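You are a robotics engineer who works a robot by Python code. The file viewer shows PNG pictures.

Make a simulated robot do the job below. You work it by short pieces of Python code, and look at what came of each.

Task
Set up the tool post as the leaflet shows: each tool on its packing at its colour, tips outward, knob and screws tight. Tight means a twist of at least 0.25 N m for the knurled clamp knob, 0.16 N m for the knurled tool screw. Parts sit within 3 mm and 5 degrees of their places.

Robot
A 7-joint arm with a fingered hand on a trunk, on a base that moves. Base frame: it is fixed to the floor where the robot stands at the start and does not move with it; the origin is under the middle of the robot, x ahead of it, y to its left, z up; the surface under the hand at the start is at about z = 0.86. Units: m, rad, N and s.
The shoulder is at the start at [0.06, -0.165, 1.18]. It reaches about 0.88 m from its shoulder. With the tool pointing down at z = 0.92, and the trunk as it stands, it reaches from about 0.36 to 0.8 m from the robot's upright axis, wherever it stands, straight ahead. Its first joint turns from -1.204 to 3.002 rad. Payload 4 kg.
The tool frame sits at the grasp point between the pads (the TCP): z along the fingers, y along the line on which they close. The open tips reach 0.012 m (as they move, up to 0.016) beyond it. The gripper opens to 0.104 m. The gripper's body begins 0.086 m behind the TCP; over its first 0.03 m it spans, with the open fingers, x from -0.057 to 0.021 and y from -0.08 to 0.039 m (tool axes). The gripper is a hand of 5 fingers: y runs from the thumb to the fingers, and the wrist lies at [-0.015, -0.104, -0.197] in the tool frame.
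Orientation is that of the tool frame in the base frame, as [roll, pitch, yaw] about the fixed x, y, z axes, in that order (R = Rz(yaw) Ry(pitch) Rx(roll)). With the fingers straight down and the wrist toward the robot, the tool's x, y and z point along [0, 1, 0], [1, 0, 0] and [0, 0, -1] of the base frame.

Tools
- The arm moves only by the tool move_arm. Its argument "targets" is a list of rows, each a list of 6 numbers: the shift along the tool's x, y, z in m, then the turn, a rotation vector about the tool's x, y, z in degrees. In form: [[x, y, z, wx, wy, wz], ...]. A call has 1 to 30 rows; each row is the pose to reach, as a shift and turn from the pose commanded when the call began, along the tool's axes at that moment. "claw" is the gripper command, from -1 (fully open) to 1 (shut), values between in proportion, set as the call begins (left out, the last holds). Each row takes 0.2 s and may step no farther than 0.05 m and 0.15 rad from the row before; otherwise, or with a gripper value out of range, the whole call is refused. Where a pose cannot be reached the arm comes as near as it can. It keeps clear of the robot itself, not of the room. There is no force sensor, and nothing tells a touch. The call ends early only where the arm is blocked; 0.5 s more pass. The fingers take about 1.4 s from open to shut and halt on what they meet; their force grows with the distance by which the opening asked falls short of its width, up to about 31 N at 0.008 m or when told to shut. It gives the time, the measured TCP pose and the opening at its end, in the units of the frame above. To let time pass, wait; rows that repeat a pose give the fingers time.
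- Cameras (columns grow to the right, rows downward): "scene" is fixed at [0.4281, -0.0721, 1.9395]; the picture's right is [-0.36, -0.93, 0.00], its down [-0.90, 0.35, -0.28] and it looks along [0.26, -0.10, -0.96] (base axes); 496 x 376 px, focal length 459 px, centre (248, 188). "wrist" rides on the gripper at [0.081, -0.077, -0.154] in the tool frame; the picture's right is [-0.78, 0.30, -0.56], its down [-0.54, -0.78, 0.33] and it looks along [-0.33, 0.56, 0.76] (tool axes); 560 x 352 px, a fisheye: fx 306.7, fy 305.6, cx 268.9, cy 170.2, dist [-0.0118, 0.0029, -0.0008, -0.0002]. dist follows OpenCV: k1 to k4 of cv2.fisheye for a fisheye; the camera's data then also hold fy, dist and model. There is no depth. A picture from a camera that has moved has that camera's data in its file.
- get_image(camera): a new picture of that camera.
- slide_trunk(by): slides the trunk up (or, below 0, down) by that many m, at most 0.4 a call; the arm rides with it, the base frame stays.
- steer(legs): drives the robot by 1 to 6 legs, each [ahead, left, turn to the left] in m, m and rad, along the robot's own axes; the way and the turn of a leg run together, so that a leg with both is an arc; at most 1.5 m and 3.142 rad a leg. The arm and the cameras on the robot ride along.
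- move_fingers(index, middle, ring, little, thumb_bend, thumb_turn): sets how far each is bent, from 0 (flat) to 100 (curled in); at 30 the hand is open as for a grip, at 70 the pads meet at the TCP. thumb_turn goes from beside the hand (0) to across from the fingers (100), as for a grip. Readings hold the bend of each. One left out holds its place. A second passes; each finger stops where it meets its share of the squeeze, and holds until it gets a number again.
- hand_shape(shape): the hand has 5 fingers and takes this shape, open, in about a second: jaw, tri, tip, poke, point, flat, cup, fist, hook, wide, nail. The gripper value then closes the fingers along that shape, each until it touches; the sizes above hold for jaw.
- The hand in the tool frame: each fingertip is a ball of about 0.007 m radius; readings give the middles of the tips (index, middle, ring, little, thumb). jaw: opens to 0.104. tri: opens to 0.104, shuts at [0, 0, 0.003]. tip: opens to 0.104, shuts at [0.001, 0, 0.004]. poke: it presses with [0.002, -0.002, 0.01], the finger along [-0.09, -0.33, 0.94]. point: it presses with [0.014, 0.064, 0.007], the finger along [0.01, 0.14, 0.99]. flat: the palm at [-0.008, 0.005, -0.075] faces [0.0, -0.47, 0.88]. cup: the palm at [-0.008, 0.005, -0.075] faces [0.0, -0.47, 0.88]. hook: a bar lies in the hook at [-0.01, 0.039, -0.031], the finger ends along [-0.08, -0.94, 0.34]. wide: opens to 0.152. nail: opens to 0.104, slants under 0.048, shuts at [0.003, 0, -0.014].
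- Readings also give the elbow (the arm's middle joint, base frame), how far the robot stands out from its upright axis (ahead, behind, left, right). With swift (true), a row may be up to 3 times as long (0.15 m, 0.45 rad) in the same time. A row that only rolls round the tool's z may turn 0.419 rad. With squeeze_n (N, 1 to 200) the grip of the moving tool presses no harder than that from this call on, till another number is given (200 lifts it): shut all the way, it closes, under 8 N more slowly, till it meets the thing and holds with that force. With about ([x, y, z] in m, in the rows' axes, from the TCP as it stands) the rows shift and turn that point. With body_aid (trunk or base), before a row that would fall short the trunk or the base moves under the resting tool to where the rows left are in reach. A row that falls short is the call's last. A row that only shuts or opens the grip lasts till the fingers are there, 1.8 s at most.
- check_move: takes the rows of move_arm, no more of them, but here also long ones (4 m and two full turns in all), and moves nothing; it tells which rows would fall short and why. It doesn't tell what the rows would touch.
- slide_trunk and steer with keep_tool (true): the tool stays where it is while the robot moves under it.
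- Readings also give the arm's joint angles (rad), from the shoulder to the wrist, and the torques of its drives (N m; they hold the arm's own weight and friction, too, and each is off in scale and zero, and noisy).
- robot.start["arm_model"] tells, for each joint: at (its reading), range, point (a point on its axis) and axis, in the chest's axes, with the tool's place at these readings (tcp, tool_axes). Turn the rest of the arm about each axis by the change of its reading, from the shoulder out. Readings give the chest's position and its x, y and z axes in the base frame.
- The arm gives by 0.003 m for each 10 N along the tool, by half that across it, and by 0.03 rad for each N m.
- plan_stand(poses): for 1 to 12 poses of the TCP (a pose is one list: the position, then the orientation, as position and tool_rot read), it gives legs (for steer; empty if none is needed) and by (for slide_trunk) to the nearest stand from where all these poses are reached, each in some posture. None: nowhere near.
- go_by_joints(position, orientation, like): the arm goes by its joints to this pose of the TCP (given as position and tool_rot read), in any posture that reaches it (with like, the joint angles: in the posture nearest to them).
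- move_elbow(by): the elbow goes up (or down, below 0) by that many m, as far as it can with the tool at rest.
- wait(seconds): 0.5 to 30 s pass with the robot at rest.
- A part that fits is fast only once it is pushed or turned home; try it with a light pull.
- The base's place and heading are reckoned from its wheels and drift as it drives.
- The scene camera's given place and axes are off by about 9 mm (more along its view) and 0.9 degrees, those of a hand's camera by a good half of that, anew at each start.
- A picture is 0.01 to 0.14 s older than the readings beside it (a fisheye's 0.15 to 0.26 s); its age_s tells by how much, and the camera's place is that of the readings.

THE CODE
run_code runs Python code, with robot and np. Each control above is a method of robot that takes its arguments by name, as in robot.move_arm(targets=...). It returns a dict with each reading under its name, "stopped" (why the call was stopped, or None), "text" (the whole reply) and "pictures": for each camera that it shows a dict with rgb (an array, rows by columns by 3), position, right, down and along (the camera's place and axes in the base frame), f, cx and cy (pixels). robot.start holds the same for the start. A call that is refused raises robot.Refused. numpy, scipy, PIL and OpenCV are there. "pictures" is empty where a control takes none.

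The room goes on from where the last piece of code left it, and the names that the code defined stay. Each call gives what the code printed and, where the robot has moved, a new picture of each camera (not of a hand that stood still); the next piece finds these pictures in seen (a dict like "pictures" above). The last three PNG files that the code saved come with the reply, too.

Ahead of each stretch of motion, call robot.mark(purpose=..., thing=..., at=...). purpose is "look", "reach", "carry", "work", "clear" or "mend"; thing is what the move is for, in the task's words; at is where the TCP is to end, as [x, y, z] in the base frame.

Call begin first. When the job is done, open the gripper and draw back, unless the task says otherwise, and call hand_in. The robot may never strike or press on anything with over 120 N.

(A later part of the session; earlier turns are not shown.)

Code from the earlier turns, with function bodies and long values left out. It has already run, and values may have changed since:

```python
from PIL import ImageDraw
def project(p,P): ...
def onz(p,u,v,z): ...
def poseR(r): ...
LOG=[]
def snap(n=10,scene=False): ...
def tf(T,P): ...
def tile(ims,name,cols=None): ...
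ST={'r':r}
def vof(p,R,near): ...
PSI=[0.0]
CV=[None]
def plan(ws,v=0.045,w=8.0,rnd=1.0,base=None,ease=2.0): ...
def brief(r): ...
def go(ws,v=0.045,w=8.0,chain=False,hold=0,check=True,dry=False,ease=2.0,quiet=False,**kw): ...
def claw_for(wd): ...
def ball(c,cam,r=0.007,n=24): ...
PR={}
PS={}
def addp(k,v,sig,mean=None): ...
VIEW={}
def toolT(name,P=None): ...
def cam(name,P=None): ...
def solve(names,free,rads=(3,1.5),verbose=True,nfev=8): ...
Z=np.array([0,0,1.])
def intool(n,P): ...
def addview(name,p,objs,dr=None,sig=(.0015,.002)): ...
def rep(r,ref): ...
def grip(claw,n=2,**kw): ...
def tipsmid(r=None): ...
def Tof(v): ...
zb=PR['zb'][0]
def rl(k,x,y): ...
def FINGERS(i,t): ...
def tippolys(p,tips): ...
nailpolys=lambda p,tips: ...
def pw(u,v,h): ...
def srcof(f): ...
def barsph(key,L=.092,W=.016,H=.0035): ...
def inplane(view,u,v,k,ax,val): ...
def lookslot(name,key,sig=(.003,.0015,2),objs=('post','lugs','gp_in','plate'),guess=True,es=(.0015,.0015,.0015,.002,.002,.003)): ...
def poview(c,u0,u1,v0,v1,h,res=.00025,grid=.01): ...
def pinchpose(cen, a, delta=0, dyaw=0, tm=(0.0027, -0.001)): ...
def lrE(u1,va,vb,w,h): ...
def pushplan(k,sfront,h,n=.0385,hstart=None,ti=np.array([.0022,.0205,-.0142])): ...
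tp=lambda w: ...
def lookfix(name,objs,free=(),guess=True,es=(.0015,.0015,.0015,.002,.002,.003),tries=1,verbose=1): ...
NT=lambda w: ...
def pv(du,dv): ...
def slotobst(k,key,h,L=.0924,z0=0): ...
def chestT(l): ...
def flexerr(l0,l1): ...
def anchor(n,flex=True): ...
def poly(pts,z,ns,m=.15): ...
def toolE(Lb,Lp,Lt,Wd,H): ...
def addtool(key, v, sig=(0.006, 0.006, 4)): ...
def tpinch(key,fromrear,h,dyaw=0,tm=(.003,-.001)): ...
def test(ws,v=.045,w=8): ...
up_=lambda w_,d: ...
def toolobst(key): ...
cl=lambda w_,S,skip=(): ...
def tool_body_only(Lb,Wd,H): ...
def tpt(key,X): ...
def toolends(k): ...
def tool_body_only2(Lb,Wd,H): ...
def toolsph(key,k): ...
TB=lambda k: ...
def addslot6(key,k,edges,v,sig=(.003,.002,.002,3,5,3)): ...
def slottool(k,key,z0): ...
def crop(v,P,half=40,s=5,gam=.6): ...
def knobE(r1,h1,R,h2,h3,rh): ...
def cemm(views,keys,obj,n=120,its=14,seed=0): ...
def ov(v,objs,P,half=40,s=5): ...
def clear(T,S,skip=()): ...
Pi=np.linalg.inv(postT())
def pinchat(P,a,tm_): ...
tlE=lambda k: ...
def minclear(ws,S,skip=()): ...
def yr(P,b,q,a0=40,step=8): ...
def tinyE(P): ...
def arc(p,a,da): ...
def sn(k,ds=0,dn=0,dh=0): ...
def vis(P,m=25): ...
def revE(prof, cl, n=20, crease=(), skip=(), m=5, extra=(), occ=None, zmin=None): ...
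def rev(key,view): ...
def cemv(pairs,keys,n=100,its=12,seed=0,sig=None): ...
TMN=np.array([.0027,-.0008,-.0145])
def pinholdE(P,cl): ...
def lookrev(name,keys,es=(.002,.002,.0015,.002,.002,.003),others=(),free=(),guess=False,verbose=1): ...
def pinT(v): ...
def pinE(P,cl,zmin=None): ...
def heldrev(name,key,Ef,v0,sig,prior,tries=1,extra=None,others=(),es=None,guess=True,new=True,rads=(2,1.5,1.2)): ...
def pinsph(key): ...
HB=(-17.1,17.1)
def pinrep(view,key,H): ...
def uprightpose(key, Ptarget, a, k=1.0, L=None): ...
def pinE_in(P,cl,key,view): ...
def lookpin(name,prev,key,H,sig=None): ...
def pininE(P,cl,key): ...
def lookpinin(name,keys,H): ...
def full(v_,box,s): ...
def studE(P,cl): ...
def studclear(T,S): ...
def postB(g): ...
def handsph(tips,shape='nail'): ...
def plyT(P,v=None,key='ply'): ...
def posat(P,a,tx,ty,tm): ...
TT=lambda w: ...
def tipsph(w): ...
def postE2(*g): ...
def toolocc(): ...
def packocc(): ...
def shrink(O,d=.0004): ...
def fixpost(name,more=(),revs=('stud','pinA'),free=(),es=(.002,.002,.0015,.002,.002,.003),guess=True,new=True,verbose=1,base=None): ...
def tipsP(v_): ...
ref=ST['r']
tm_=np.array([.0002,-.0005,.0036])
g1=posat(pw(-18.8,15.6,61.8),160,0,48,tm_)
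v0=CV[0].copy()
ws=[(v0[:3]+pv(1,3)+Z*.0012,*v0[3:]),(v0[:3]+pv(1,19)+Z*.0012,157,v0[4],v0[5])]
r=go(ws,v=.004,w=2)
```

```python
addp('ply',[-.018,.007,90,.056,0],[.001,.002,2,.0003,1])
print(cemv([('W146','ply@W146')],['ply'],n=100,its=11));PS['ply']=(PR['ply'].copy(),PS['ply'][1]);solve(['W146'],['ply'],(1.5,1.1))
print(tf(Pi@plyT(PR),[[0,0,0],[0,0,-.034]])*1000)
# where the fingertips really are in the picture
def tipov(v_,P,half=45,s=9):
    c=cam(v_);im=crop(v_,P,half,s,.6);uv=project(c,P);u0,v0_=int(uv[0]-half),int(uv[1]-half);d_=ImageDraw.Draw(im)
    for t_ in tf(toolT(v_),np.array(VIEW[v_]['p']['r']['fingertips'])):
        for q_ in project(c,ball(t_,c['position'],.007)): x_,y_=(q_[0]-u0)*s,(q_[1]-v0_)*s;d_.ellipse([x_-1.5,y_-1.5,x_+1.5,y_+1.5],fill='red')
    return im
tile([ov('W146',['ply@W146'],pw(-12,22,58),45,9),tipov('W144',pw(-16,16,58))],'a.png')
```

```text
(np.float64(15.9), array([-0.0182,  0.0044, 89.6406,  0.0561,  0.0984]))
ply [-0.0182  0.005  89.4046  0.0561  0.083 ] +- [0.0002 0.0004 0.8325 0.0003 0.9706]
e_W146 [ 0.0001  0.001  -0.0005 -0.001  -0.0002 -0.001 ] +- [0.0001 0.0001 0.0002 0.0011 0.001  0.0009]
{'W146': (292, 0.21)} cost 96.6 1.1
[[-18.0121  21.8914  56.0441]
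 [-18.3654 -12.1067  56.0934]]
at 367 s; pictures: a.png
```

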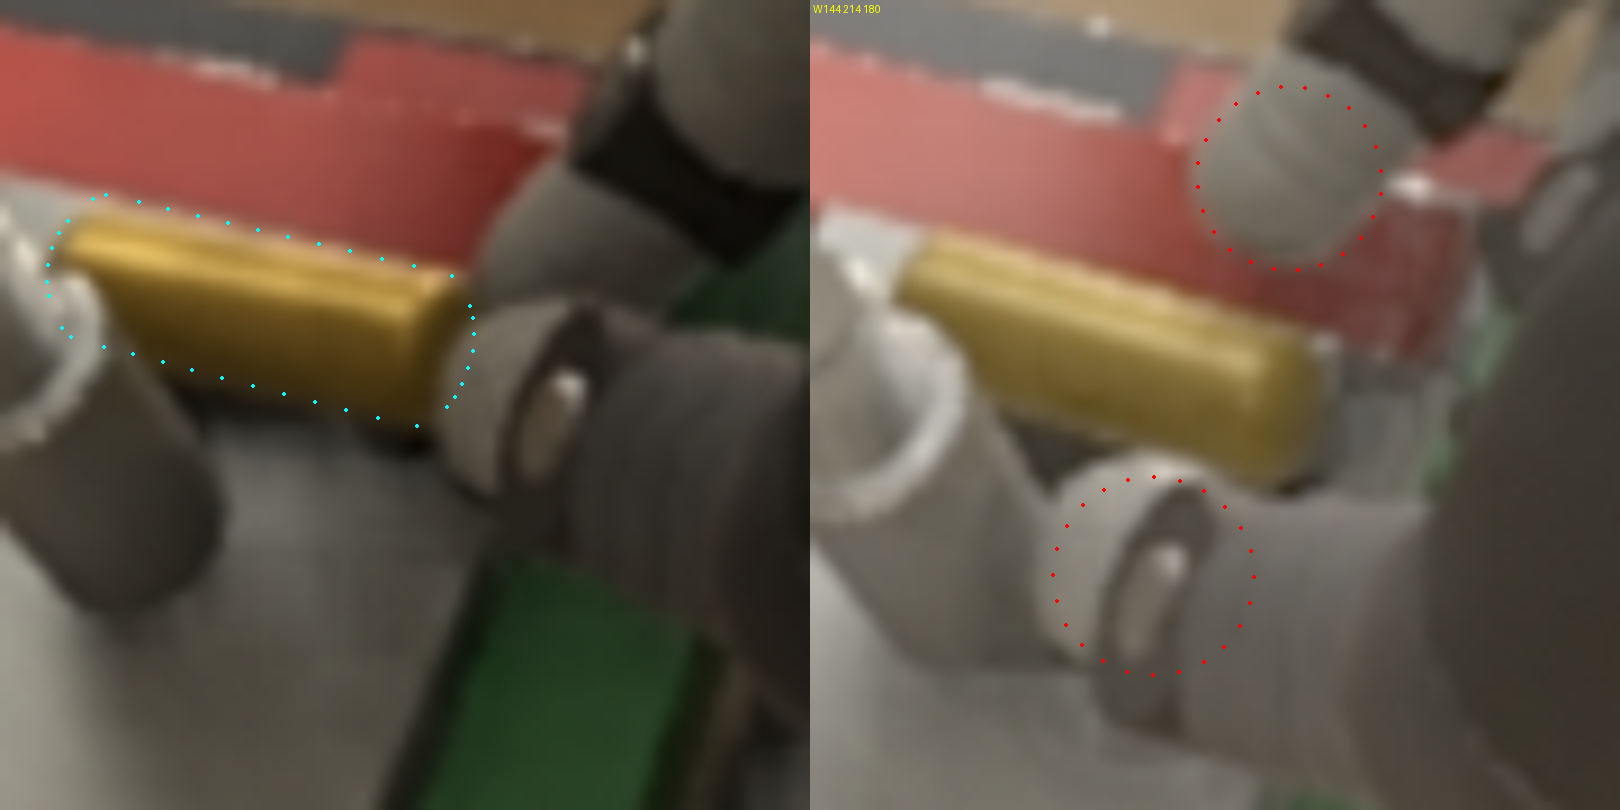

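```python
S11=snap(12,scene=True);addview('S11',S11,[])
c=cam('S10');im=np.array(VIEW['S10']['p']['f32'])
for col in(120,160,200,240,280,320):
    pr=im[250:320,col-1:col+2].mean(1);g_=np.linalg.norm(np.diff(pr,axis=0),axis=1);pk=[(i+251,round(g_[i])) for i in range(1,len(g_)-1) if g_[i]>g_[i-1] and g_[i]>=g_[i+1] and g_[i]>12]
    print(col,[(v_,s_,(tf(Pi,onz(c,col+.5,v_,zb-.01))*1000)[:2].round().tolist()) for v_,s_ in pk])
tile([full('S9',(400,150,496,290),7) if 'S9' in VIEW else None,full('S10',(180,120,340,300),5)],'a.png')
full('W146',(0,60,330,260),5).save('b.png')
```

```text
120 [(271, 115, [-121.0, 341.0]), (282, 54, [-146.0, 337.0]), (316, 15, [-222.0, 325.0])]
160 [(274, 83, [-120.0, 246.0]), (280, 16, [-134.0, 244.0]), (284, 40, [-143.0, 243.0]), (286, 98, [-148.0, 243.0]), (289, 36, [-154.0, 242.0]), (293, 23, [-163.0, 241.0]), (296, 33, [-170.0, 240.0]), (298, 17, [-175.0, 239.0])]
200 [(252, 13, [-61.0, 158.0]), (277, 74, [-120.0, 152.0]), (287, 24, [-142.0, 149.0]), (289, 102, [-147.0, 149.0]), (295, 14, [-161.0, 147.0]), (310, 28, [-194.0, 144.0]), (314, 18, [-203.0, 143.0]), (317, 16, [-210.0, 142.0])]
240 [(261, 59, [-75.0, 61.0]), (281, 97, [-121.0, 57.0]), (283, 17, [-126.0, 57.0]), (292, 44, [-146.0, 55.0]), (297, 14, [-158.0, 54.0]), (301, 21, [-167.0, 53.0]), (318, 14, [-204.0, 50.0])]
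280 [(255, 123, [-53.0, -32.0]), (264, 37, [-75.0, -34.0]), (284, 121, [-121.0, -37.0]), (295, 103, [-146.0, -38.0]), (302, 15, [-162.0, -39.0]), (304, 28, [-166.0, -39.0]), (313, 15, [-186.0, -40.0]), (316, 13, [-193.0, -41.0])]
320 [(277, 13, [-97.0, -129.0]), (287, 86, [-120.0, -130.0]), (297, 48, [-143.0, -131.0]), (299, 34, [-148.0, -131.0]), (302, 28, [-154.0, -131.0]), (317, 29, [-188.0, -132.0])]
at 367 s; pictures: a.png, b.png
```

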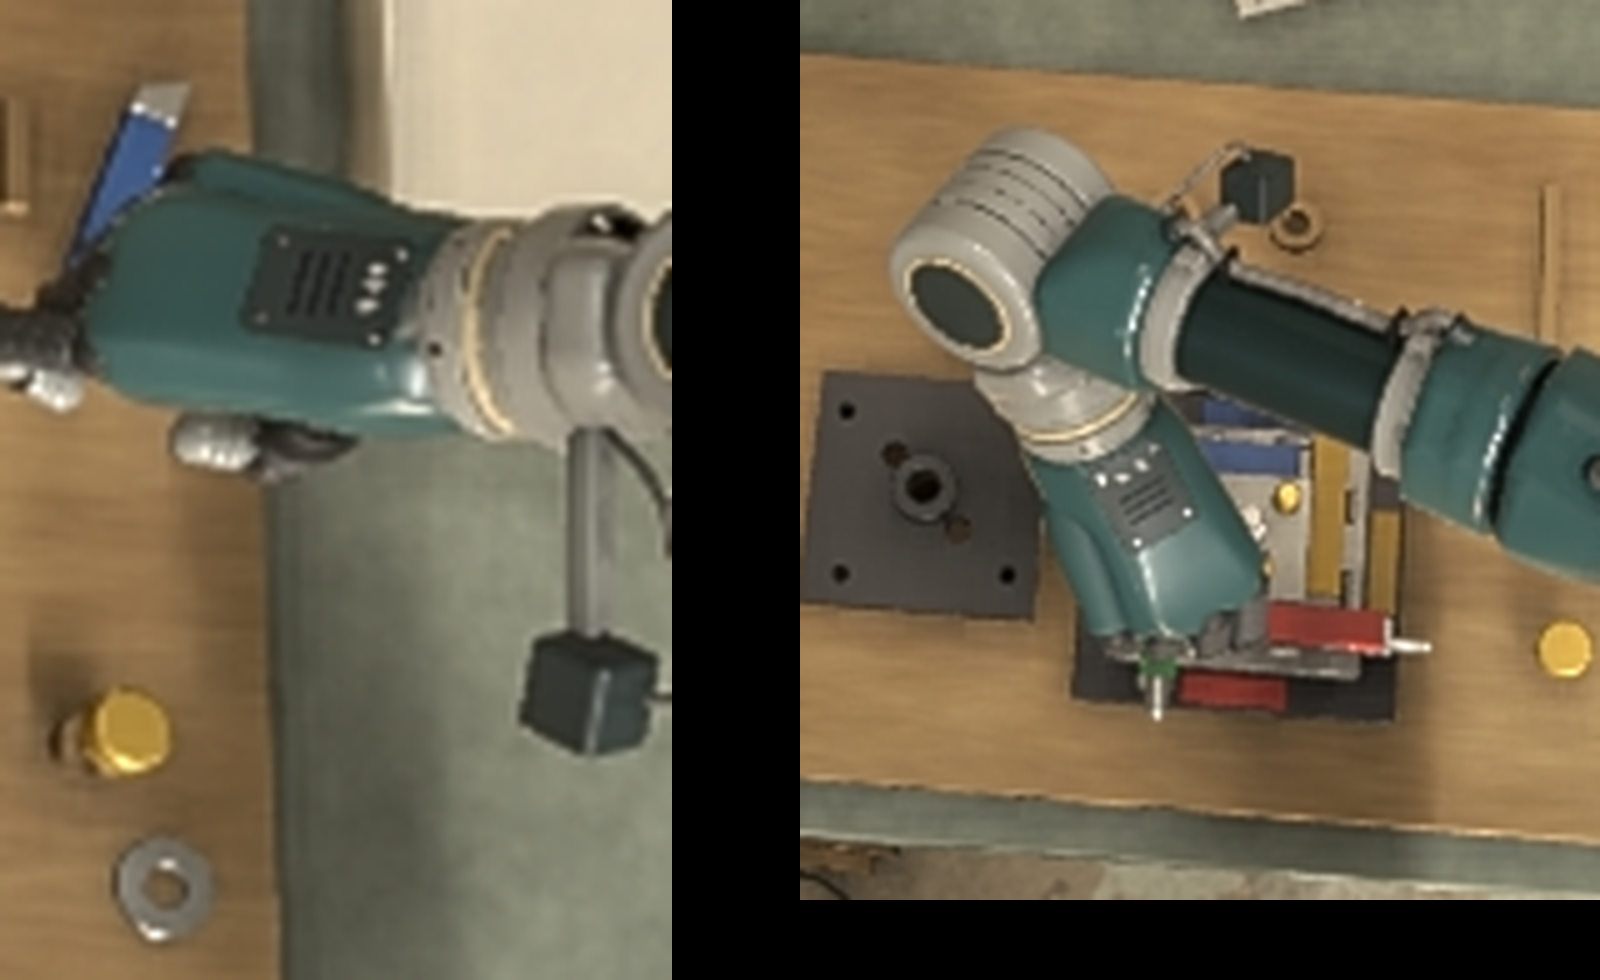

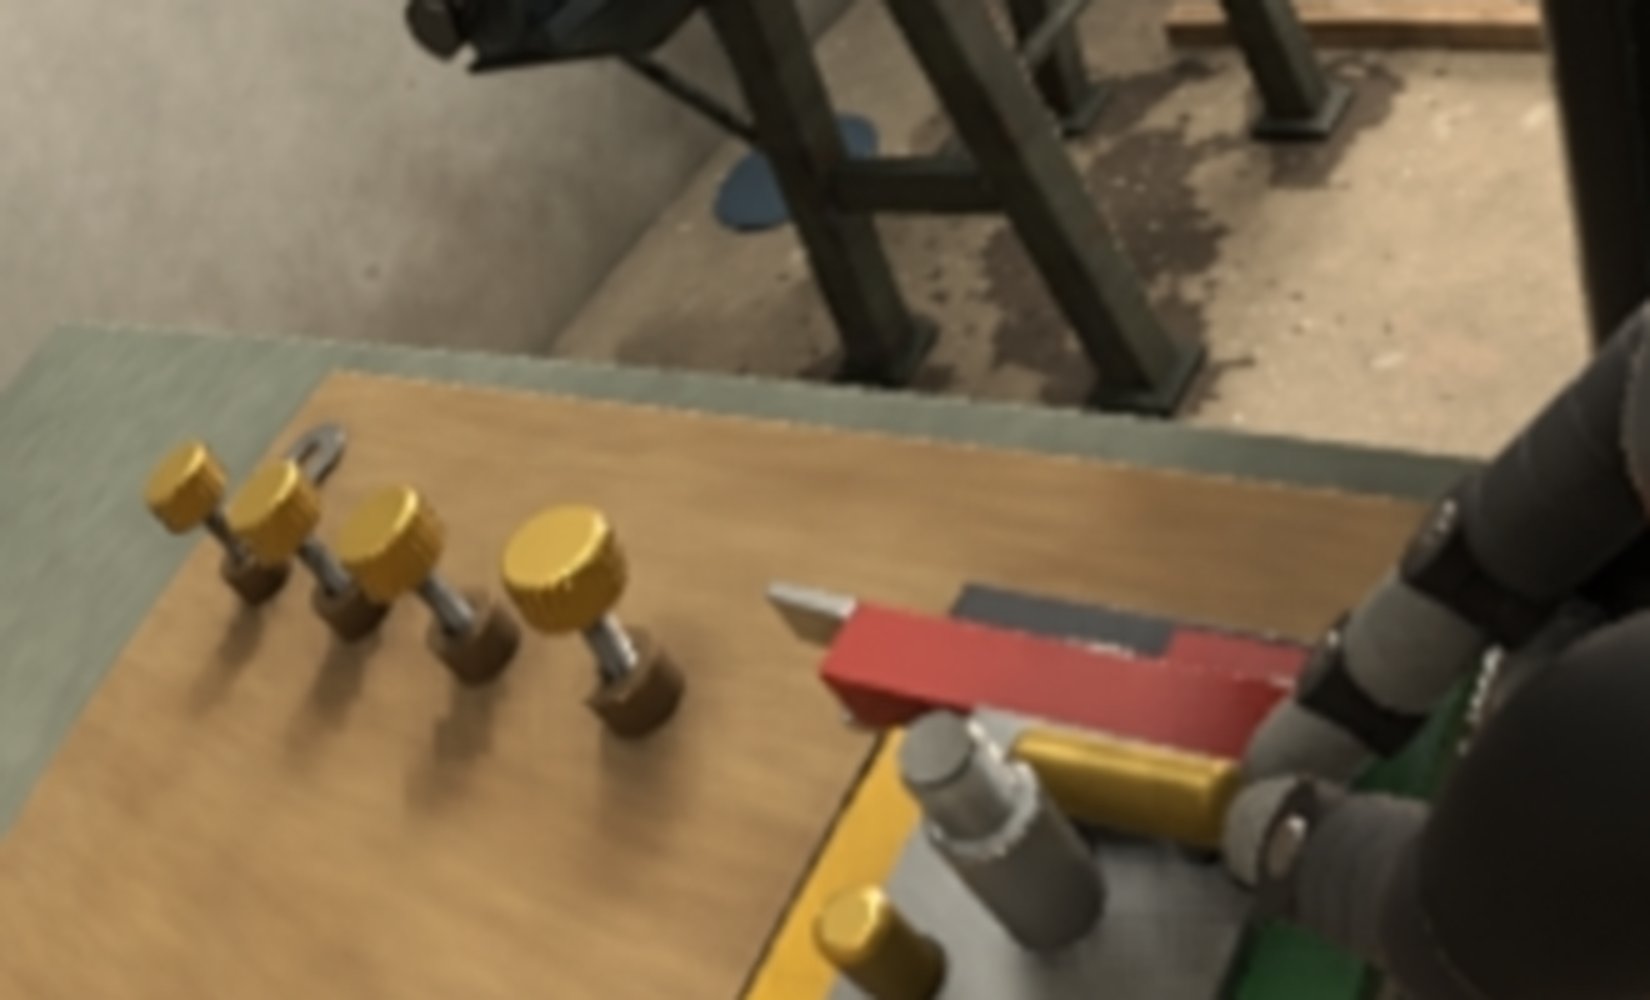

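```python
anchor('W146')
camc=cam('W146');ct=intool('W146',camc['position']);cd=toolT('W146')[:3,:3].T@camc['along'];print(ct,cd)
def bodysph():
    S=[np.r_[ct-cd*.011,.022]]+[np.r_[x,-.083,-.168,.008] for x in(.02,.04,.06)]
    S+=[[x,y,z_,.016] for x in(-.04,.006) for y,z_ in((.025,-.075),(.01,-.095),(-.02,-.115),(-.05,-.13))]+[[.003,-.035,-.075,.021],[0,-.05,-.1,.022],[-.015,-.075,-.155,.036],[-.015,-.104,-.197,.05]]
    return np.array(S,float)
def clearT(T,S):
    # as clear(), but board and table end at their front edges
    P_=tf(Pi@T,S[:,:3]);out=[x for x in clear(T,S) if x[1]!='board']
    for nm,ue,h in(('board',-.120,0),('table',-.148,-.009)):
        d=np.hypot(np.maximum(0,ue-P_[:,0]),np.maximum(0,P_[:,2]-h))-S[:,3];out.append((d.min(),nm,int(d.argmin())))
    return sorted(out)
def nailS(w):
    S=handsph(NT(w));return np.r_[S[np.abs(S[:,0]-.081)>1e-6],bodysph()]
def pathT(ws,S,skip=()):
    b,out=plan(ws,v=.004,w=2,base=CV[0]);m={}
    for j,v_ in enumerate(out):
        for d,nm,i in clearT(Tof(v_),S):
            if nm not in skip and (nm not in m or d<m[nm][0]): m[nm]=(d,round(j/len(out),2),i)
    print({k:(round(float(v[0])*1000,1),)+v[1:] for k,v in sorted(m.items(),key=lambda kv:kv[1][0])[:6]})
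for a in(25,38,50):
  for ty in(-90,-82):
    g=posat(pw(*HB,68),a,0,ty,TMN);print(a,ty,studclear(Tof(g),nailS(.018)),[(round(float(x[0])*1000,1),)+x[1:] for x in clearT(Tof(g),nailS(.018))[:5]])
    test([posat(pw(-18,30,120),160,0,0,TMN),posat(pw(-40,30,130),90,0,-25,TMN),posat(pw(-30,25,125),a,0,ty*.8,TMN),up_(g,.04),g])
```

```text
[ 0.0806 -0.0841 -0.1611] [-0.337   0.5592  0.7572]
25 -90 (np.float64(12.1), 15) [(1.4, 'gt', 120), (10.9, 'post', 15), (13.6, 'gp', 29), (13.9, 'rt', 19), (23.5, 'table', 108)]
31 would fall short: row 22, 23, 24, 25, 27, 28, 29, 30 (row 22: joint 4 at its end (1 is at the shoulder); short by 0.003 m and 0.192 rad; another posture of the arm reaches the last pose; with body_aid the robot looks for a place from which the rows are in reach)
fingertips at the last pose, as now bent (base frame): [[0.61, -0.172, 0.939], [0.577, -0.122, 0.95], [0.572, -0.116, 0.966], [0.57, -0.111, 0.977], [0.6, -0.175, 0.94]]
25 -82 (np.float64(12.0), 15) [(9.7, 'gt', 120), (10.9, 'post', 15), (15.1, 'rt', 18), (21.0, 'gp', 29), (31.0, 'bt', 4)]
30 would fall short: row 23, 24 (row 23: joint 4 at its end (1 is at the shoulder); short by 0.003 m and 0.157 rad; another posture of the arm reaches the last pose; with body_aid the robot looks for a place from which the rows are in reach)
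fingertips at the last pose, as now bent (base frame): [[0.61, -0.172, 0.936], [0.578, -0.124, 0.955], [0.574, -0.12, 0.972], [0.572, -0.116, 0.984], [0.6, -0.175, 0.938]]
38 -90 (np.float64(8.8), 15) [(4.9, 'gt', 29), (9.5, 'post', 15), (13.3, 'rt', 21), (16.1, 'gp', 29), (25.1, 'yt', 19)]
30 would fall short: row 23, 24, 25, 26, 27 (row 23: joint 4 at its end (1 is at the shoulder); short by 0.003 m and 0.192 rad; another posture of the arm reaches the last pose; with body_aid the robot looks for a place from which the rows are in reach)
fingertips at the last pose, as now bent (base frame): [[0.613, -0.168, 0.939], [0.57, -0.127, 0.95], [0.564, -0.123, 0.966], [0.56, -0.118, 0.977], [0.604, -0.174, 0.94]]
38 -82 (np.float64(8.7), 15) [(9.4, 'post', 15), (12.0, 'gt', 29), (15.0, 'rt', 19), (23.2, 'gp', 29), (25.9, 'yt', 18)]
29 would fall short: row 23, 24, 25 (row 23: joint 4 at its end (1 is at the shoulder); short by 0.003 m and 0.175 rad; another posture of the arm reaches the last pose; with body_aid the robot looks for a place from which the rows are in reach)
fingertips at the last pose, as now bent (base frame): [[0.613, -0.168, 0.937], [0.571, -0.129, 0.955], [0.566, -0.126, 0.972], [0.564, -0.123, 0.984], [0.604, -0.174, 0.938]]
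50 -90 (np.float64(5.5), 15) [(5.6, 'gt', 117), (6.3, 'post', 15), (12.8, 'rt', 22), (16.2, 'gp', 116), (19.7, 'table', 108)]
29 would fall short: row 23, 24, 25 (row 23: joint 4 at its end (1 is at the shoulder); short by 0.003 m and 0.175 rad; another posture of the arm reaches the last pose; with body_aid the robot looks for a place from which the rows are in reach)
fingertips at the last pose, as now bent (base frame): [[0.615, -0.165, 0.939], [0.564, -0.134, 0.95], [0.557, -0.131, 0.966], [0.553, -0.127, 0.977], [0.607, -0.173, 0.94]]
50 -82 (np.float64(5.4), 15) [(6.2, 'post', 15), (15.0, 'rt', 19), (15.1, 'gt', 116), (20.8, 'yt', 19), (24.1, 'gp', 116)]
28 would fall short: row 23, 24, 25 (row 23: joint 4 at its end (1 is at the shoulder); short by 0.003 m and 0.157 rad; another posture of the arm reaches the last pose; with body_aid the robot looks for a place from which the rows are in reach)
fingertips at the last pose, as now bent (base frame): [[0.615, -0.165, 0.936], [0.566, -0.135, 0.955], [0.561, -0.134, 0.972], [0.557, -0.131, 0.984], [0.607, -0.173, 0.938]]
at 367 s; pictures: scene, wrist
```

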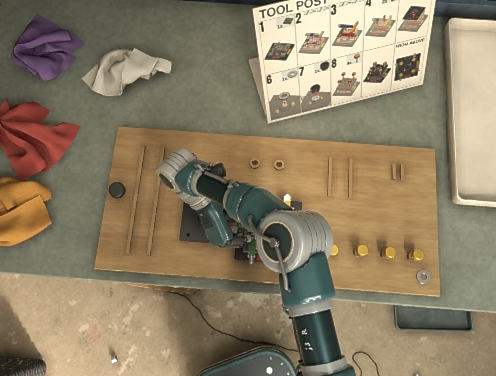

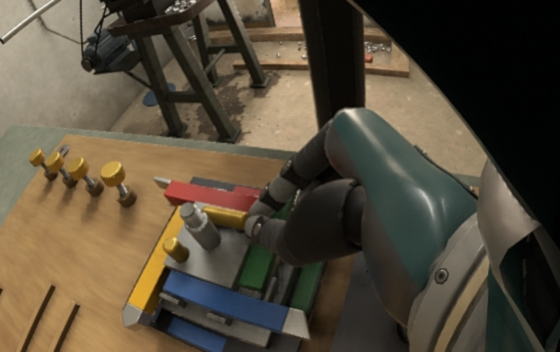

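```python
def note(r): ST['r']=r;LOG.append({k:v for k,v in r.items() if k!='pictures'})
gn=posat(pw(-18.2,16.8,60.3),161,1.5,6,TMN)
robot.mark(purpose='mend',thing='brass pin',at=[float(x) for x in gn[0]])
r=robot.slide_trunk(by=.08);note(r);CV[0]=CV[0]+[0,0,.08,0,0,0];brief(r)
r=robot.hand_shape(shape='nail');note(r);CV[0]=vof(np.array(r['position']),poseR(r),PSI[0]);print(CV[0].round(4))
hv=posat(pw(-19,21,78),161,1.5,6,TMN)
ws=[posat(pw(-20,30,112),160,0,12,TMN),hv];pathT(ws,nailS(.03));print(studclear(Tof(gn),nailS(.02)),studclear(Tof(hv),nailS(.02)))
test(ws+[gn,up_(gn,.04),posat(pw(-40,30,125),95,0,-25,TMN),posat(pw(-30,25,115),42,0,-70,TMN),posat(pw(*HB,95),40,0,-86,TMN),posat(pw(*HB,66),40,0,-86,TMN)])
r=go(ws,v=[.02,.015],w=7,claw=claw_for(.021),squeeze_n=200)
fixpost('W147',revs=('stud','pinA','ply'),free=['ply'],guess=False,es=(.003,.003,.003,.002,.002,.004));print(tipsP('W147'))
tile([ov('W147',['ply@W147','stud@W147'],pw(-12,10,58),50,8)],'a.png')
```

```text
t 368.4 pose [0.6035, -0.137, 1.0115, 157.0274, -0.4559, 48.2438] w 0.0 stopped None | err mm [-1.4 -1.8 -0.6] [-0.31  0.19 -0.11]
   q [1.679, 0.195, -2.353, 1.019, 2.339, -2.009, -1.855] tau [24.64, -0.95, 4.23, -1.89, 0.27, -1.4, -0.14] tips [0.0012, 0.0051, 0.0039] [0.0008, -0.0064, 0.0031] chest z 1.2709
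[  0.6043  -0.1386   1.0133 157.0274  -0.4559  48.2438]
{'post': (9.3, 0.97, 15), 'rt': (24.8, 0.97, 0), 'gt': (25.6, 0.97, 15), 'pinA': (31.0, 0.97, 16), 'bt': (32.4, 0.97, 17), 'gp': (35.6, 0.97, 15)}
(np.float64(3.6), 15) (np.float64(8.0), 15)
30 every row is in reach
fingertips at the last pose, as now bent (base frame): [[0.654, -0.13, 0.936], [0.576, -0.132, 0.949], [0.569, -0.127, 0.965], [0.564, -0.123, 0.977], [0.566, -0.204, 0.936]]
t 371.9 pose [0.5993, -0.1478, 0.9319, 160.9307, 1.5757, 5.7303] w 0.0212 stopped None | err mm [ 0.3  1.5 -0.9] [-0.07  0.08 -0.27]
   q [1.63, 0.635, -2.103, 1.386, 2.189, -1.527, -2.215] tau [21.45, -1.99, 5.87, -0.18, 0.41, -0.81, -0.14] tips [0.0035, 0.0184, -0.0136] [0.0028, -0.0181, -0.0156] chest z 1.2695
ply [-0.0178  0.0054 91.1988  0.056   0.147 ] +- [0.0002 0.0002 0.7904 0.0003 0.9561]
e_W147 [-0.0004  0.0002  0.     -0.0005 -0.0015  0.0002] +- [0.0001 0.     0.0001 0.001  0.001  0.0008]
{'W147': (350, 0.3)} cost 155.8 1.8
[[-38.4  19.2  75.2]
 [ -2.3  24.1  78.1]]
at 372 s; pictures: scene, wrist, a.png
```

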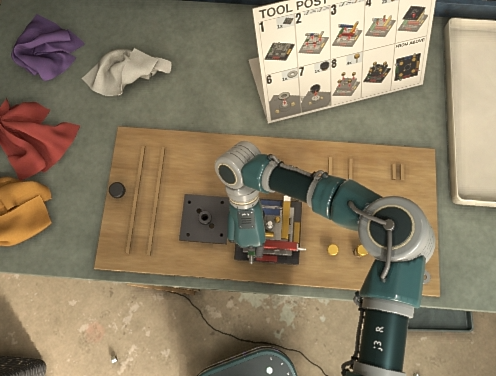

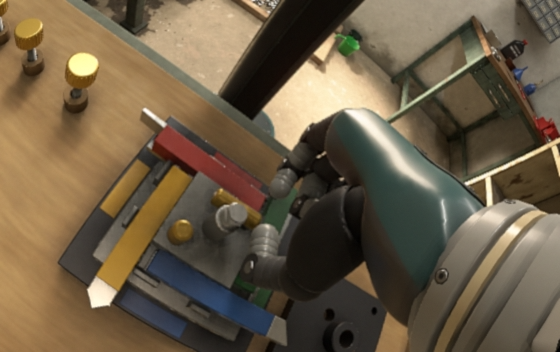

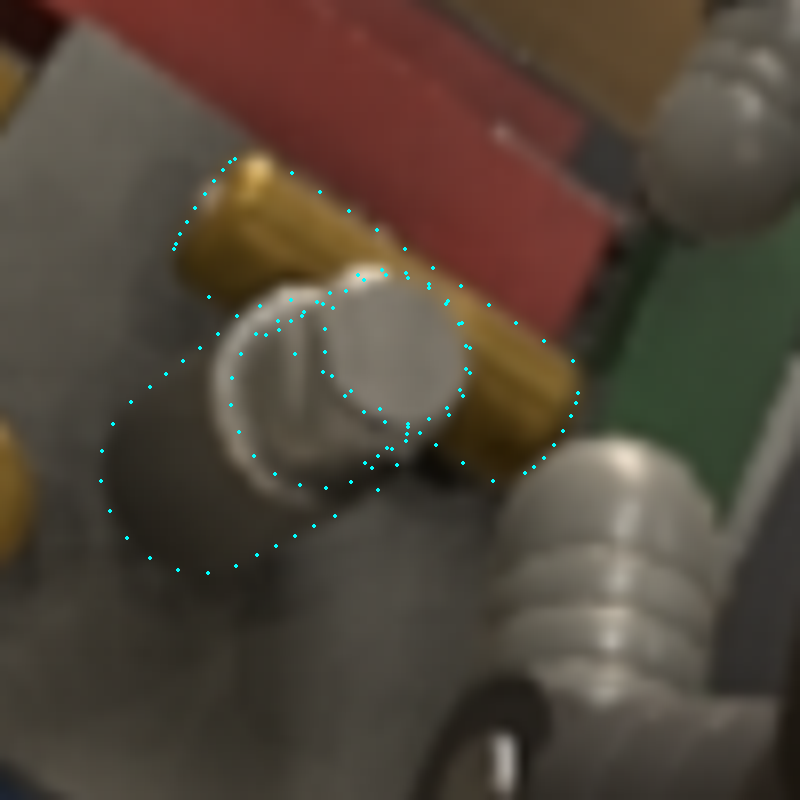

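```python
anchor('W147');ref=ST['r'];tm_=tipsmid()
gn=posat(pw(-17.8,16.6,59.8),161,-2.5,5,tm_);print(studclear(Tof(gn),nailS(.021)))
r=go([posat(pw(-18.2,18,68),161,-2.5,5,tm_),gn],v=[.006,.004],w=3);rep(r,ref)
fixpost('W148',revs=('stud','pinA','ply'),free=['ply']);print(tipsP('W148'))
tile([ov('W148',['ply@W148','stud@W148'],pw(-12,10,58),50,8)],'a.png')
```

```text
(np.float64(3.9), 15)
t 373.4 pose [0.5986, -0.1531, 0.9161, 161.0395, -2.2054, 5.1006] w 0.0212 stopped None | err mm [ 0.3 -0.   1.6] [0.04 0.29 0.1 ]
   q [1.587, 0.609, -2.121, 1.292, 2.238, -1.56, -2.297] tau [21.24, -1.15, 5.63, -0.07, 0.37, -0.68, -0.14] tips [0.0017, 0.0183, -0.0139] [0.0028, -0.0181, -0.0156] chest z 1.2684
z 0.9161 cmd 0.9145 F [-0.   0.2  0.9] tips [0.0017, 0.0183, -0.0139] [0.0028, -0.0181, -0.0156] w 0.0212
ply [-0.0179  0.0055 91.221   0.056  -0.0854] +- [0.0003 0.0001 0.9503 0.0003 0.9316]
e_W148 [-0.0005  0.0001 -0.0001 -0.0013 -0.0017  0.0015] +- [0.0001 0.     0.0001 0.0009 0.001  0.0008]
{'W148': (323, 0.27)} cost 128.0 2.8
[[-35.3  16.9  61.7]
 [  1.   20.1  62. ]]
at 373 s; pictures: scene, wrist, a.png
```

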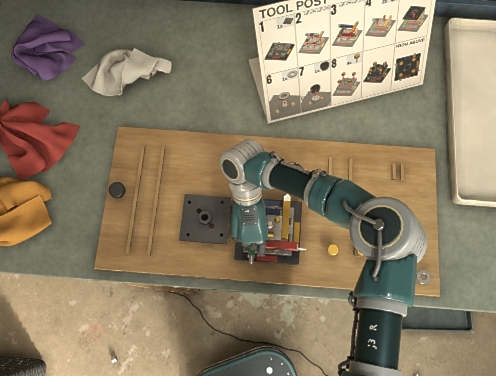

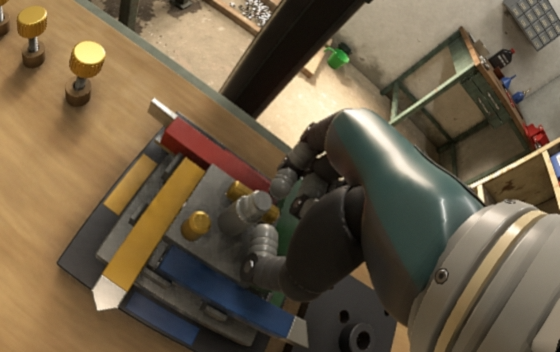

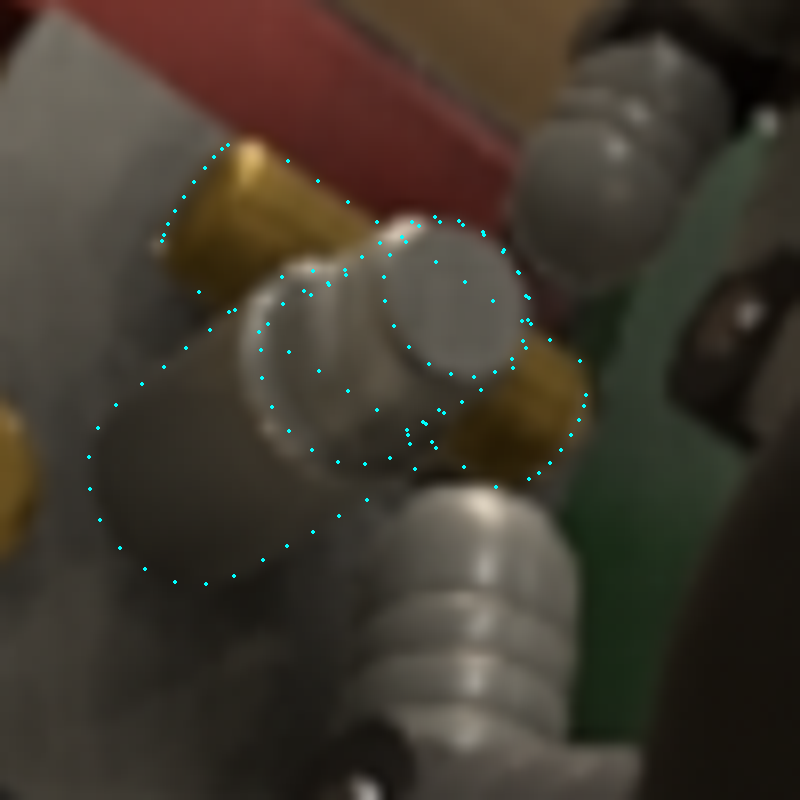

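```python
v0=CV[0].copy()
r=go([(v0[:3]+pv(-.7,-2.8)-Z*.0027,*v0[3:])],v=.002);rep(r,ref)
fixpost('W149',revs=('stud','pinA','ply'),free=['ply']);t_=tipsP('W149');print(t_)
tile([ov('W149',['ply@W149','stud@W149'],pw(-12,10,58),50,8)],'a.png')
```

```text
t 374.6 pose [0.5965, -0.155, 0.9149, 161.0952, -2.32, 4.9288] w 0.0215 stopped None | err mm [-0.   0.3  3.1] [ 0.1   0.18 -0.07]
   q [1.58, 0.613, -2.117, 1.288, 2.234, -1.562, -2.304] tau [16.46, -0.87, 3.63, 1.6, 0.22, -0.42, -0.12] tips [0.0017, 0.0183, -0.0139] [0.0021, -0.0177, -0.016] chest z 1.2686
z 0.9149 cmd 0.9118 F [ 3.9 -0.2  9.1] tips [0.0017, 0.0183, -0.0139] [0.0021, -0.0177, -0.016] w 0.0215
ply [-0.0177  0.0058 90.6993  0.0561 -0.1093] +- [0.0003 0.0001 1.0285 0.0003 0.9401]
e_W149 [-0.0003  0.0011 -0.001  -0.0026 -0.002   0.0011] +- [0.0001 0.     0.0001 0.001  0.001  0.0008]
{'W149': (311, 0.26)} cost 124.5 5.2
[[-35.   15.1  59.4]
 [  0.9  18.9  60. ]]
at 375 s; pictures: scene, wrist, a.png
```

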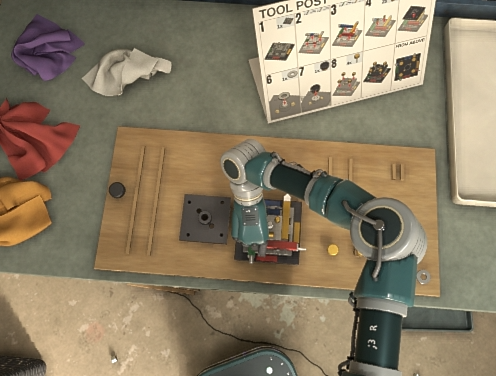

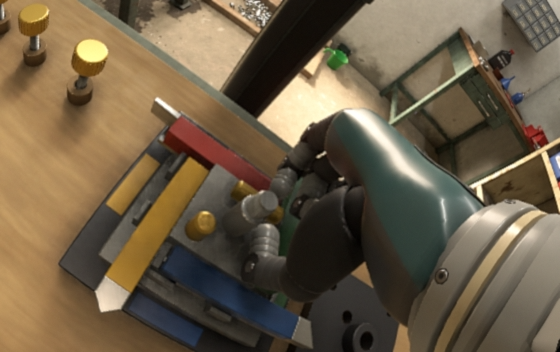

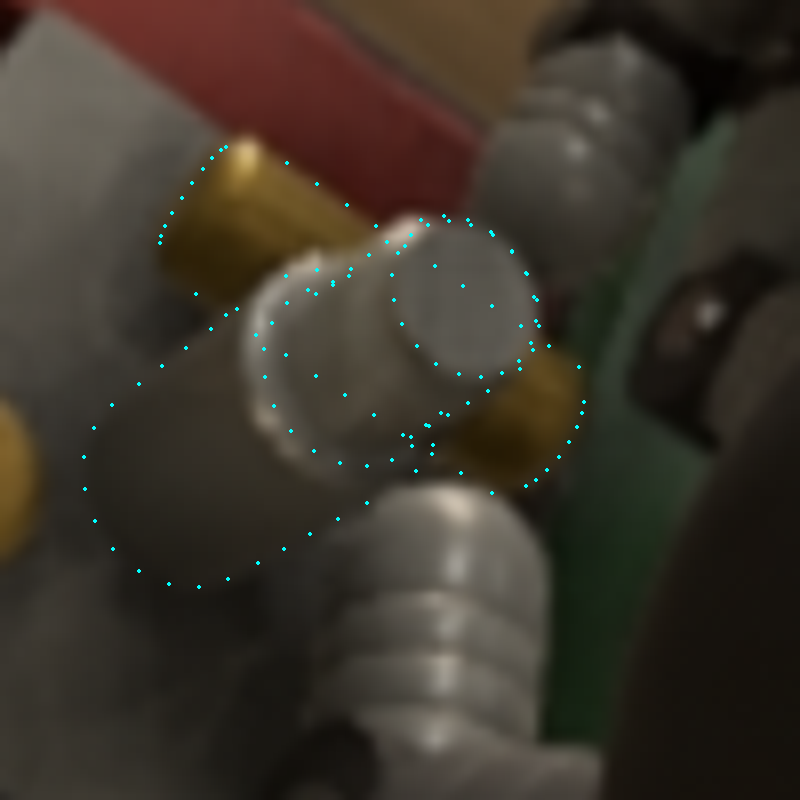

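```python
v0=CV[0].copy()
r=go([(v0[:3]+pv(0,-.6)+Z*.0028,v0[3],-3.5,v0[5])],v=.003);rep(r,ref)
r=grip(1,4,squeeze_n=7);rep(r,ref)
fixpost('W150',revs=('stud','pinA'));t_=tipsP('W150');print(t_)
tile([crop('W150',pw(-12,10,58),50,8,.55),crop('W149',pw(-12,10,58),50,8,.55)],'a.png')
```

```text
t 375.5 pose [0.5956, -0.1545, 0.915, 160.8331, -3.1204, 4.8726] w 0.0216 stopped None | err mm [-0.7  1.4  0.4] [-0.17  0.38 -0.13]
   q [1.576, 0.616, -2.112, 1.285, 2.243, -1.571, -2.304] tau [14.78, -1.26, 3.03, 1.12, 0.23, -0.4, -0.13] tips [0.0017, 0.0183, -0.0139] [0.0011, -0.0194, -0.0156] chest z 1.2697
z 0.915 cmd 0.9146 F [ 4.6 -0.2 10.9] tips [0.0017, 0.0183, -0.0139] [0.0011, -0.0194, -0.0156] w 0.0216
t 377.6 pose [0.5943, -0.1555, 0.9145, 160.8184, -3.6356, 4.6441] w 0.0077 stopped None | err mm [-2.   0.4 -0.1] [-0.18 -0.14 -0.36]
   q [1.569, 0.616, -2.11, 1.279, 2.248, -1.576, -2.307] tau [17.68, -1.56, 4.25, 0.65, 0.23, -0.16, -0.19] tips [0.0049, 0.0099, -0.014] [0.0034, -0.0115, -0.017] chest z 1.2697
z 0.9145 cmd 0.9146 F [ 1.7 -0.8  7.8] tips [0.0049, 0.0099, -0.014] [0.0034, -0.0115, -0.017] w 0.0077
e_W150 [-0.0004  0.001   0.0011 -0.0014 -0.0006  0.0017] +- [0.0001 0.     0.0001 0.0011 0.0011 0.0008]
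{'W150': (273, 0.21)} cost 101.4 2.3
[[-29.5  11.2  58.6]
 [ -8.3  15.1  60.1]]
at 378 s; pictures: scene, wrist, a.png
```

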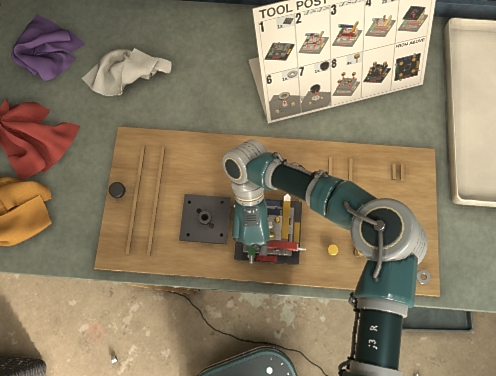

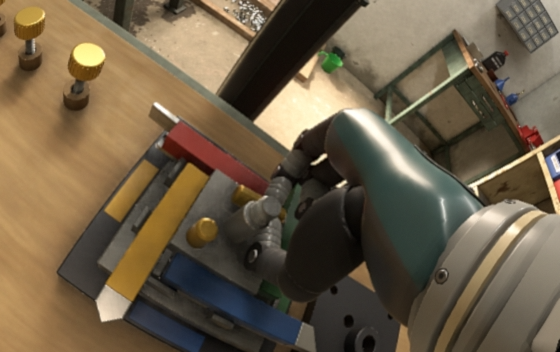

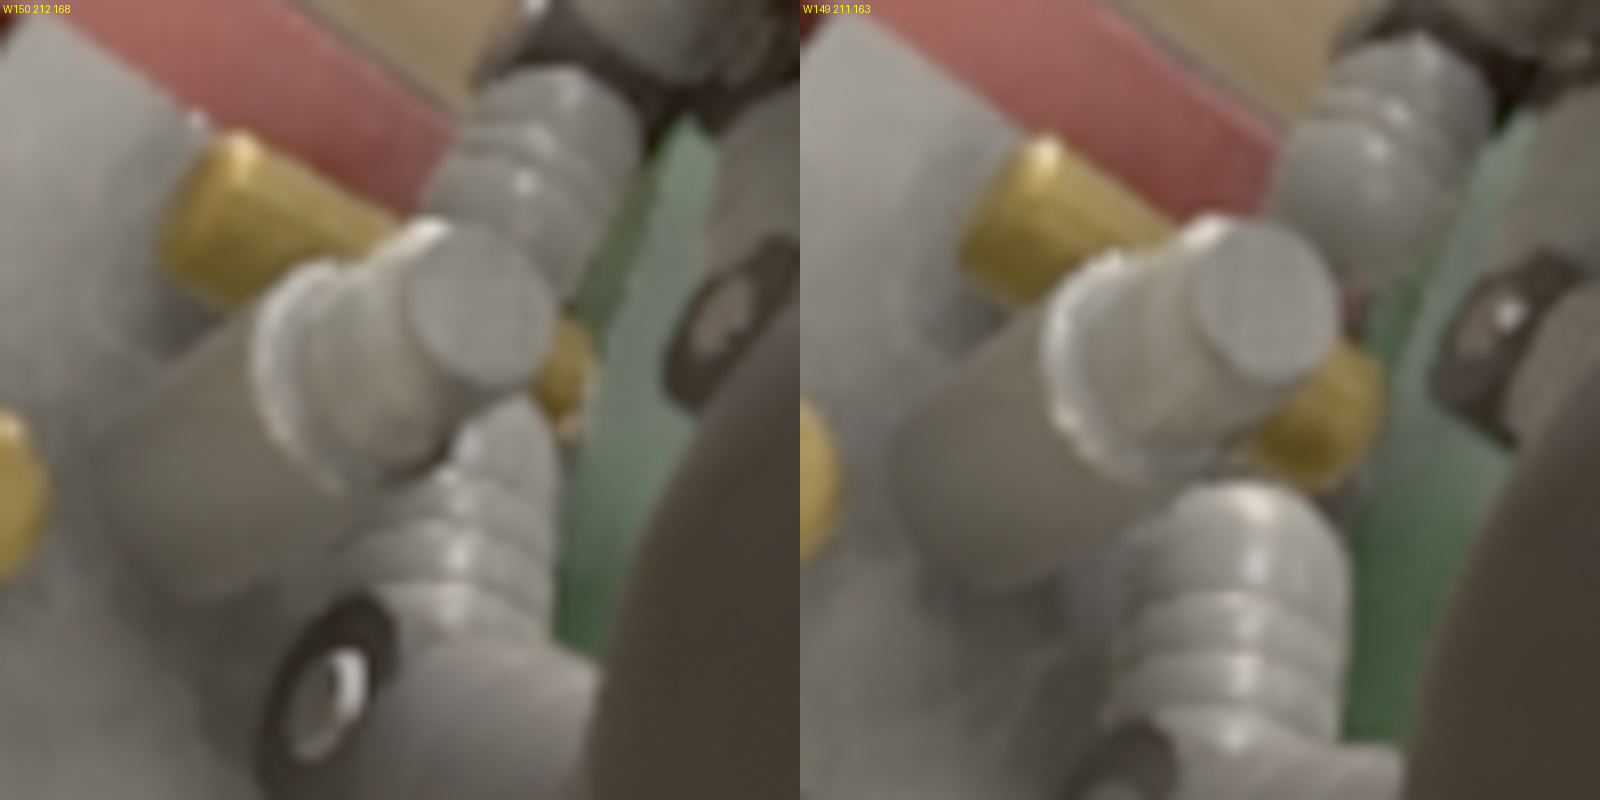

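```python
v0=CV[0].copy()
r=go([(v0[:3]+Z*.007+pv(-.5,1),*v0[3:]),(v0[:3]+Z*.018+pv(-4,8),*v0[3:])],v=[.004,.006]);rep(r,ref)
fixpost('W151',revs=('stud','pinA'));t_=tipsP('W151');print(t_)
tile([crop('W151',pw(-18,14,68),60,7,.55)],'a.png')
```

```text
t 379.3 pose [0.5937, -0.147, 0.9316, 161.3035, -3.8618, 5.2752] w 0.0067 stopped None | err mm [-2.4 -0.1 -1. ] [ 0.3  -0.36  0.28]
   q [1.597, 0.613, -2.093, 1.307, 2.251, -1.604, -2.272] tau [21.98, -0.9, 5.86, 0.46, 0.47, -0.83, -0.13] tips [0.0044, 0.009, -0.0126] [0.0035, -0.0129, -0.0159] chest z 1.2699
z 0.9316 cmd 0.9326 F [ 0.5  0.  -0.2] tips [0.0044, 0.009, -0.0126] [0.0035, -0.0129, -0.0159] w 0.0067
e_W151 [ 0.0009 -0.0001 -0.0005 -0.0013 -0.0013  0.0006] +- [0.0001 0.     0.0001 0.001  0.0009 0.0008]
{'W151': (310, 0.22)} cost 121.1 1.4
[[-31.5  18.5  73.5]
 [ -9.7  22.2  75.3]]
at 379 s; pictures: scene, wrist, a.png
```

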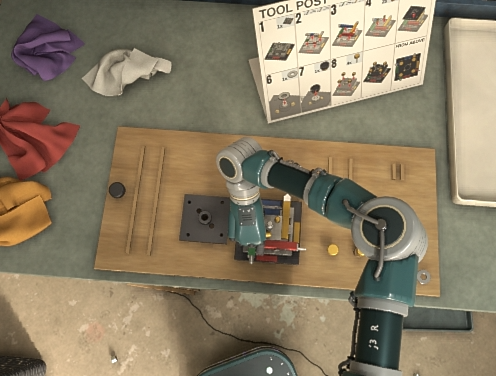

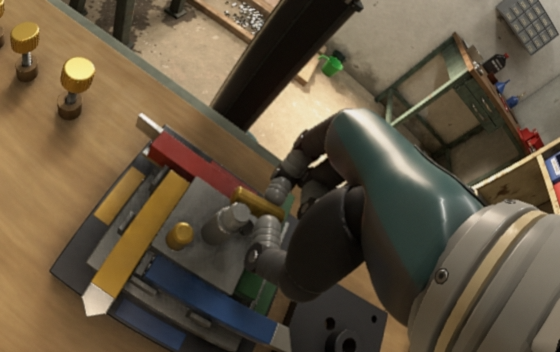

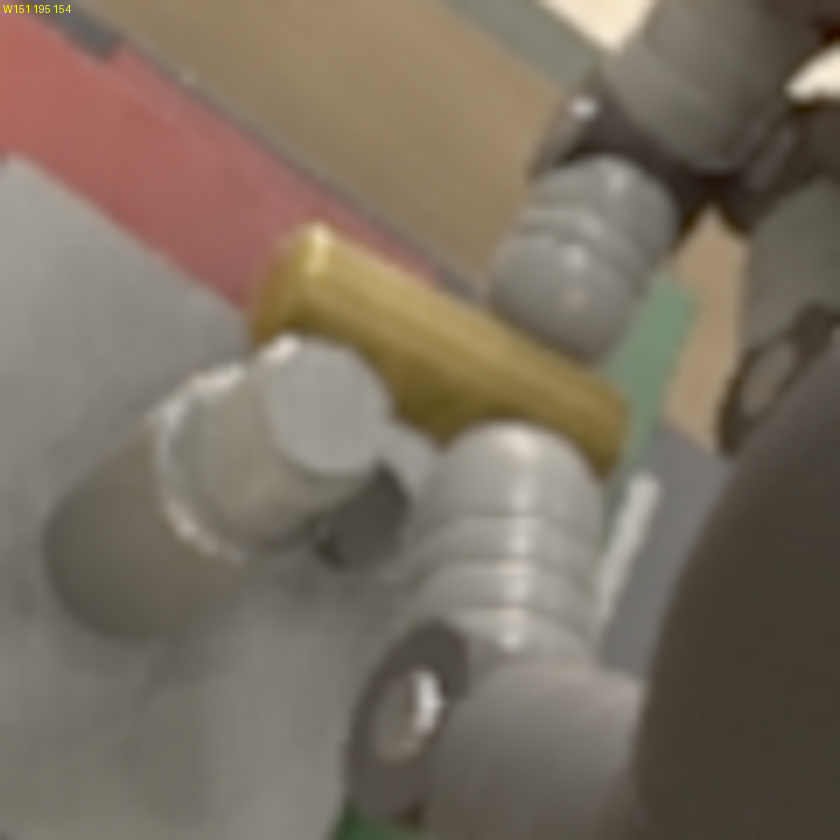

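```python
def pinch_on(key,view,sg=.0007):
    t_=np.array(VIEW[view]['p']['r']['fingertips'])[[0,4]].mean(0)
    def f(P):
        q_=tf(np.linalg.inv(pinT(P[key])),t_);a_=pinT(P[key])[:3,:3]@np.r_[q_[:2],0]
        return [a_[1]/sg,(a_[2]+.0025)/.0012]
    return f
keep=VIEW['W151']['objs']
o_=heldrev('W151','hp151',pinE,[-.005,-.002,-.0115,0,86],(.002,.001,.0015,4,4),(.003,.002,.002,8,8),new=False,extra=[pinch_on('hp151','W151')])
T=pinT(PR['hp151']);print('axis (down the pin) in tool',-T[:3,2],'ends',tf(T,[[0,0,0],[0,0,-.034]])*1000,tipsmid()*1000)
print((tf(Pi@toolT('W151')@T,[[0,0,0],[0,0,-.034]])*1000).round(1))
ov('W151',[o_],pw(-18,14,68),50,8).save('a.png')
```

```text
(np.float64(9.6), array([-0.0045, -0.0016, -0.0118, -2.8567, 86.8918]))
hp151 [-0.0049 -0.0015 -0.0131 -3.9417 81.9263] +- [0.0003 0.0009 0.001  3.7453 4.2073]
e_W151 [ 0.  0.  0. -0. -0. -0.] +- [0.0015 0.0015 0.0015 0.002  0.002  0.002 ]
{'W151': (15, 0.29)} cost 7.9 1.2
axis (down the pin) in tool [0.9892 0.0476 0.1388] ends [[ -4.9362  -1.541  -13.1028]
 [ 28.6958   0.0772  -8.3833]] [  3.95  -1.95 -14.25]
[[-23.   28.7  73. ]
 [-20.8  -5.1  71.5]]
at 379 s; pictures: a.png
```

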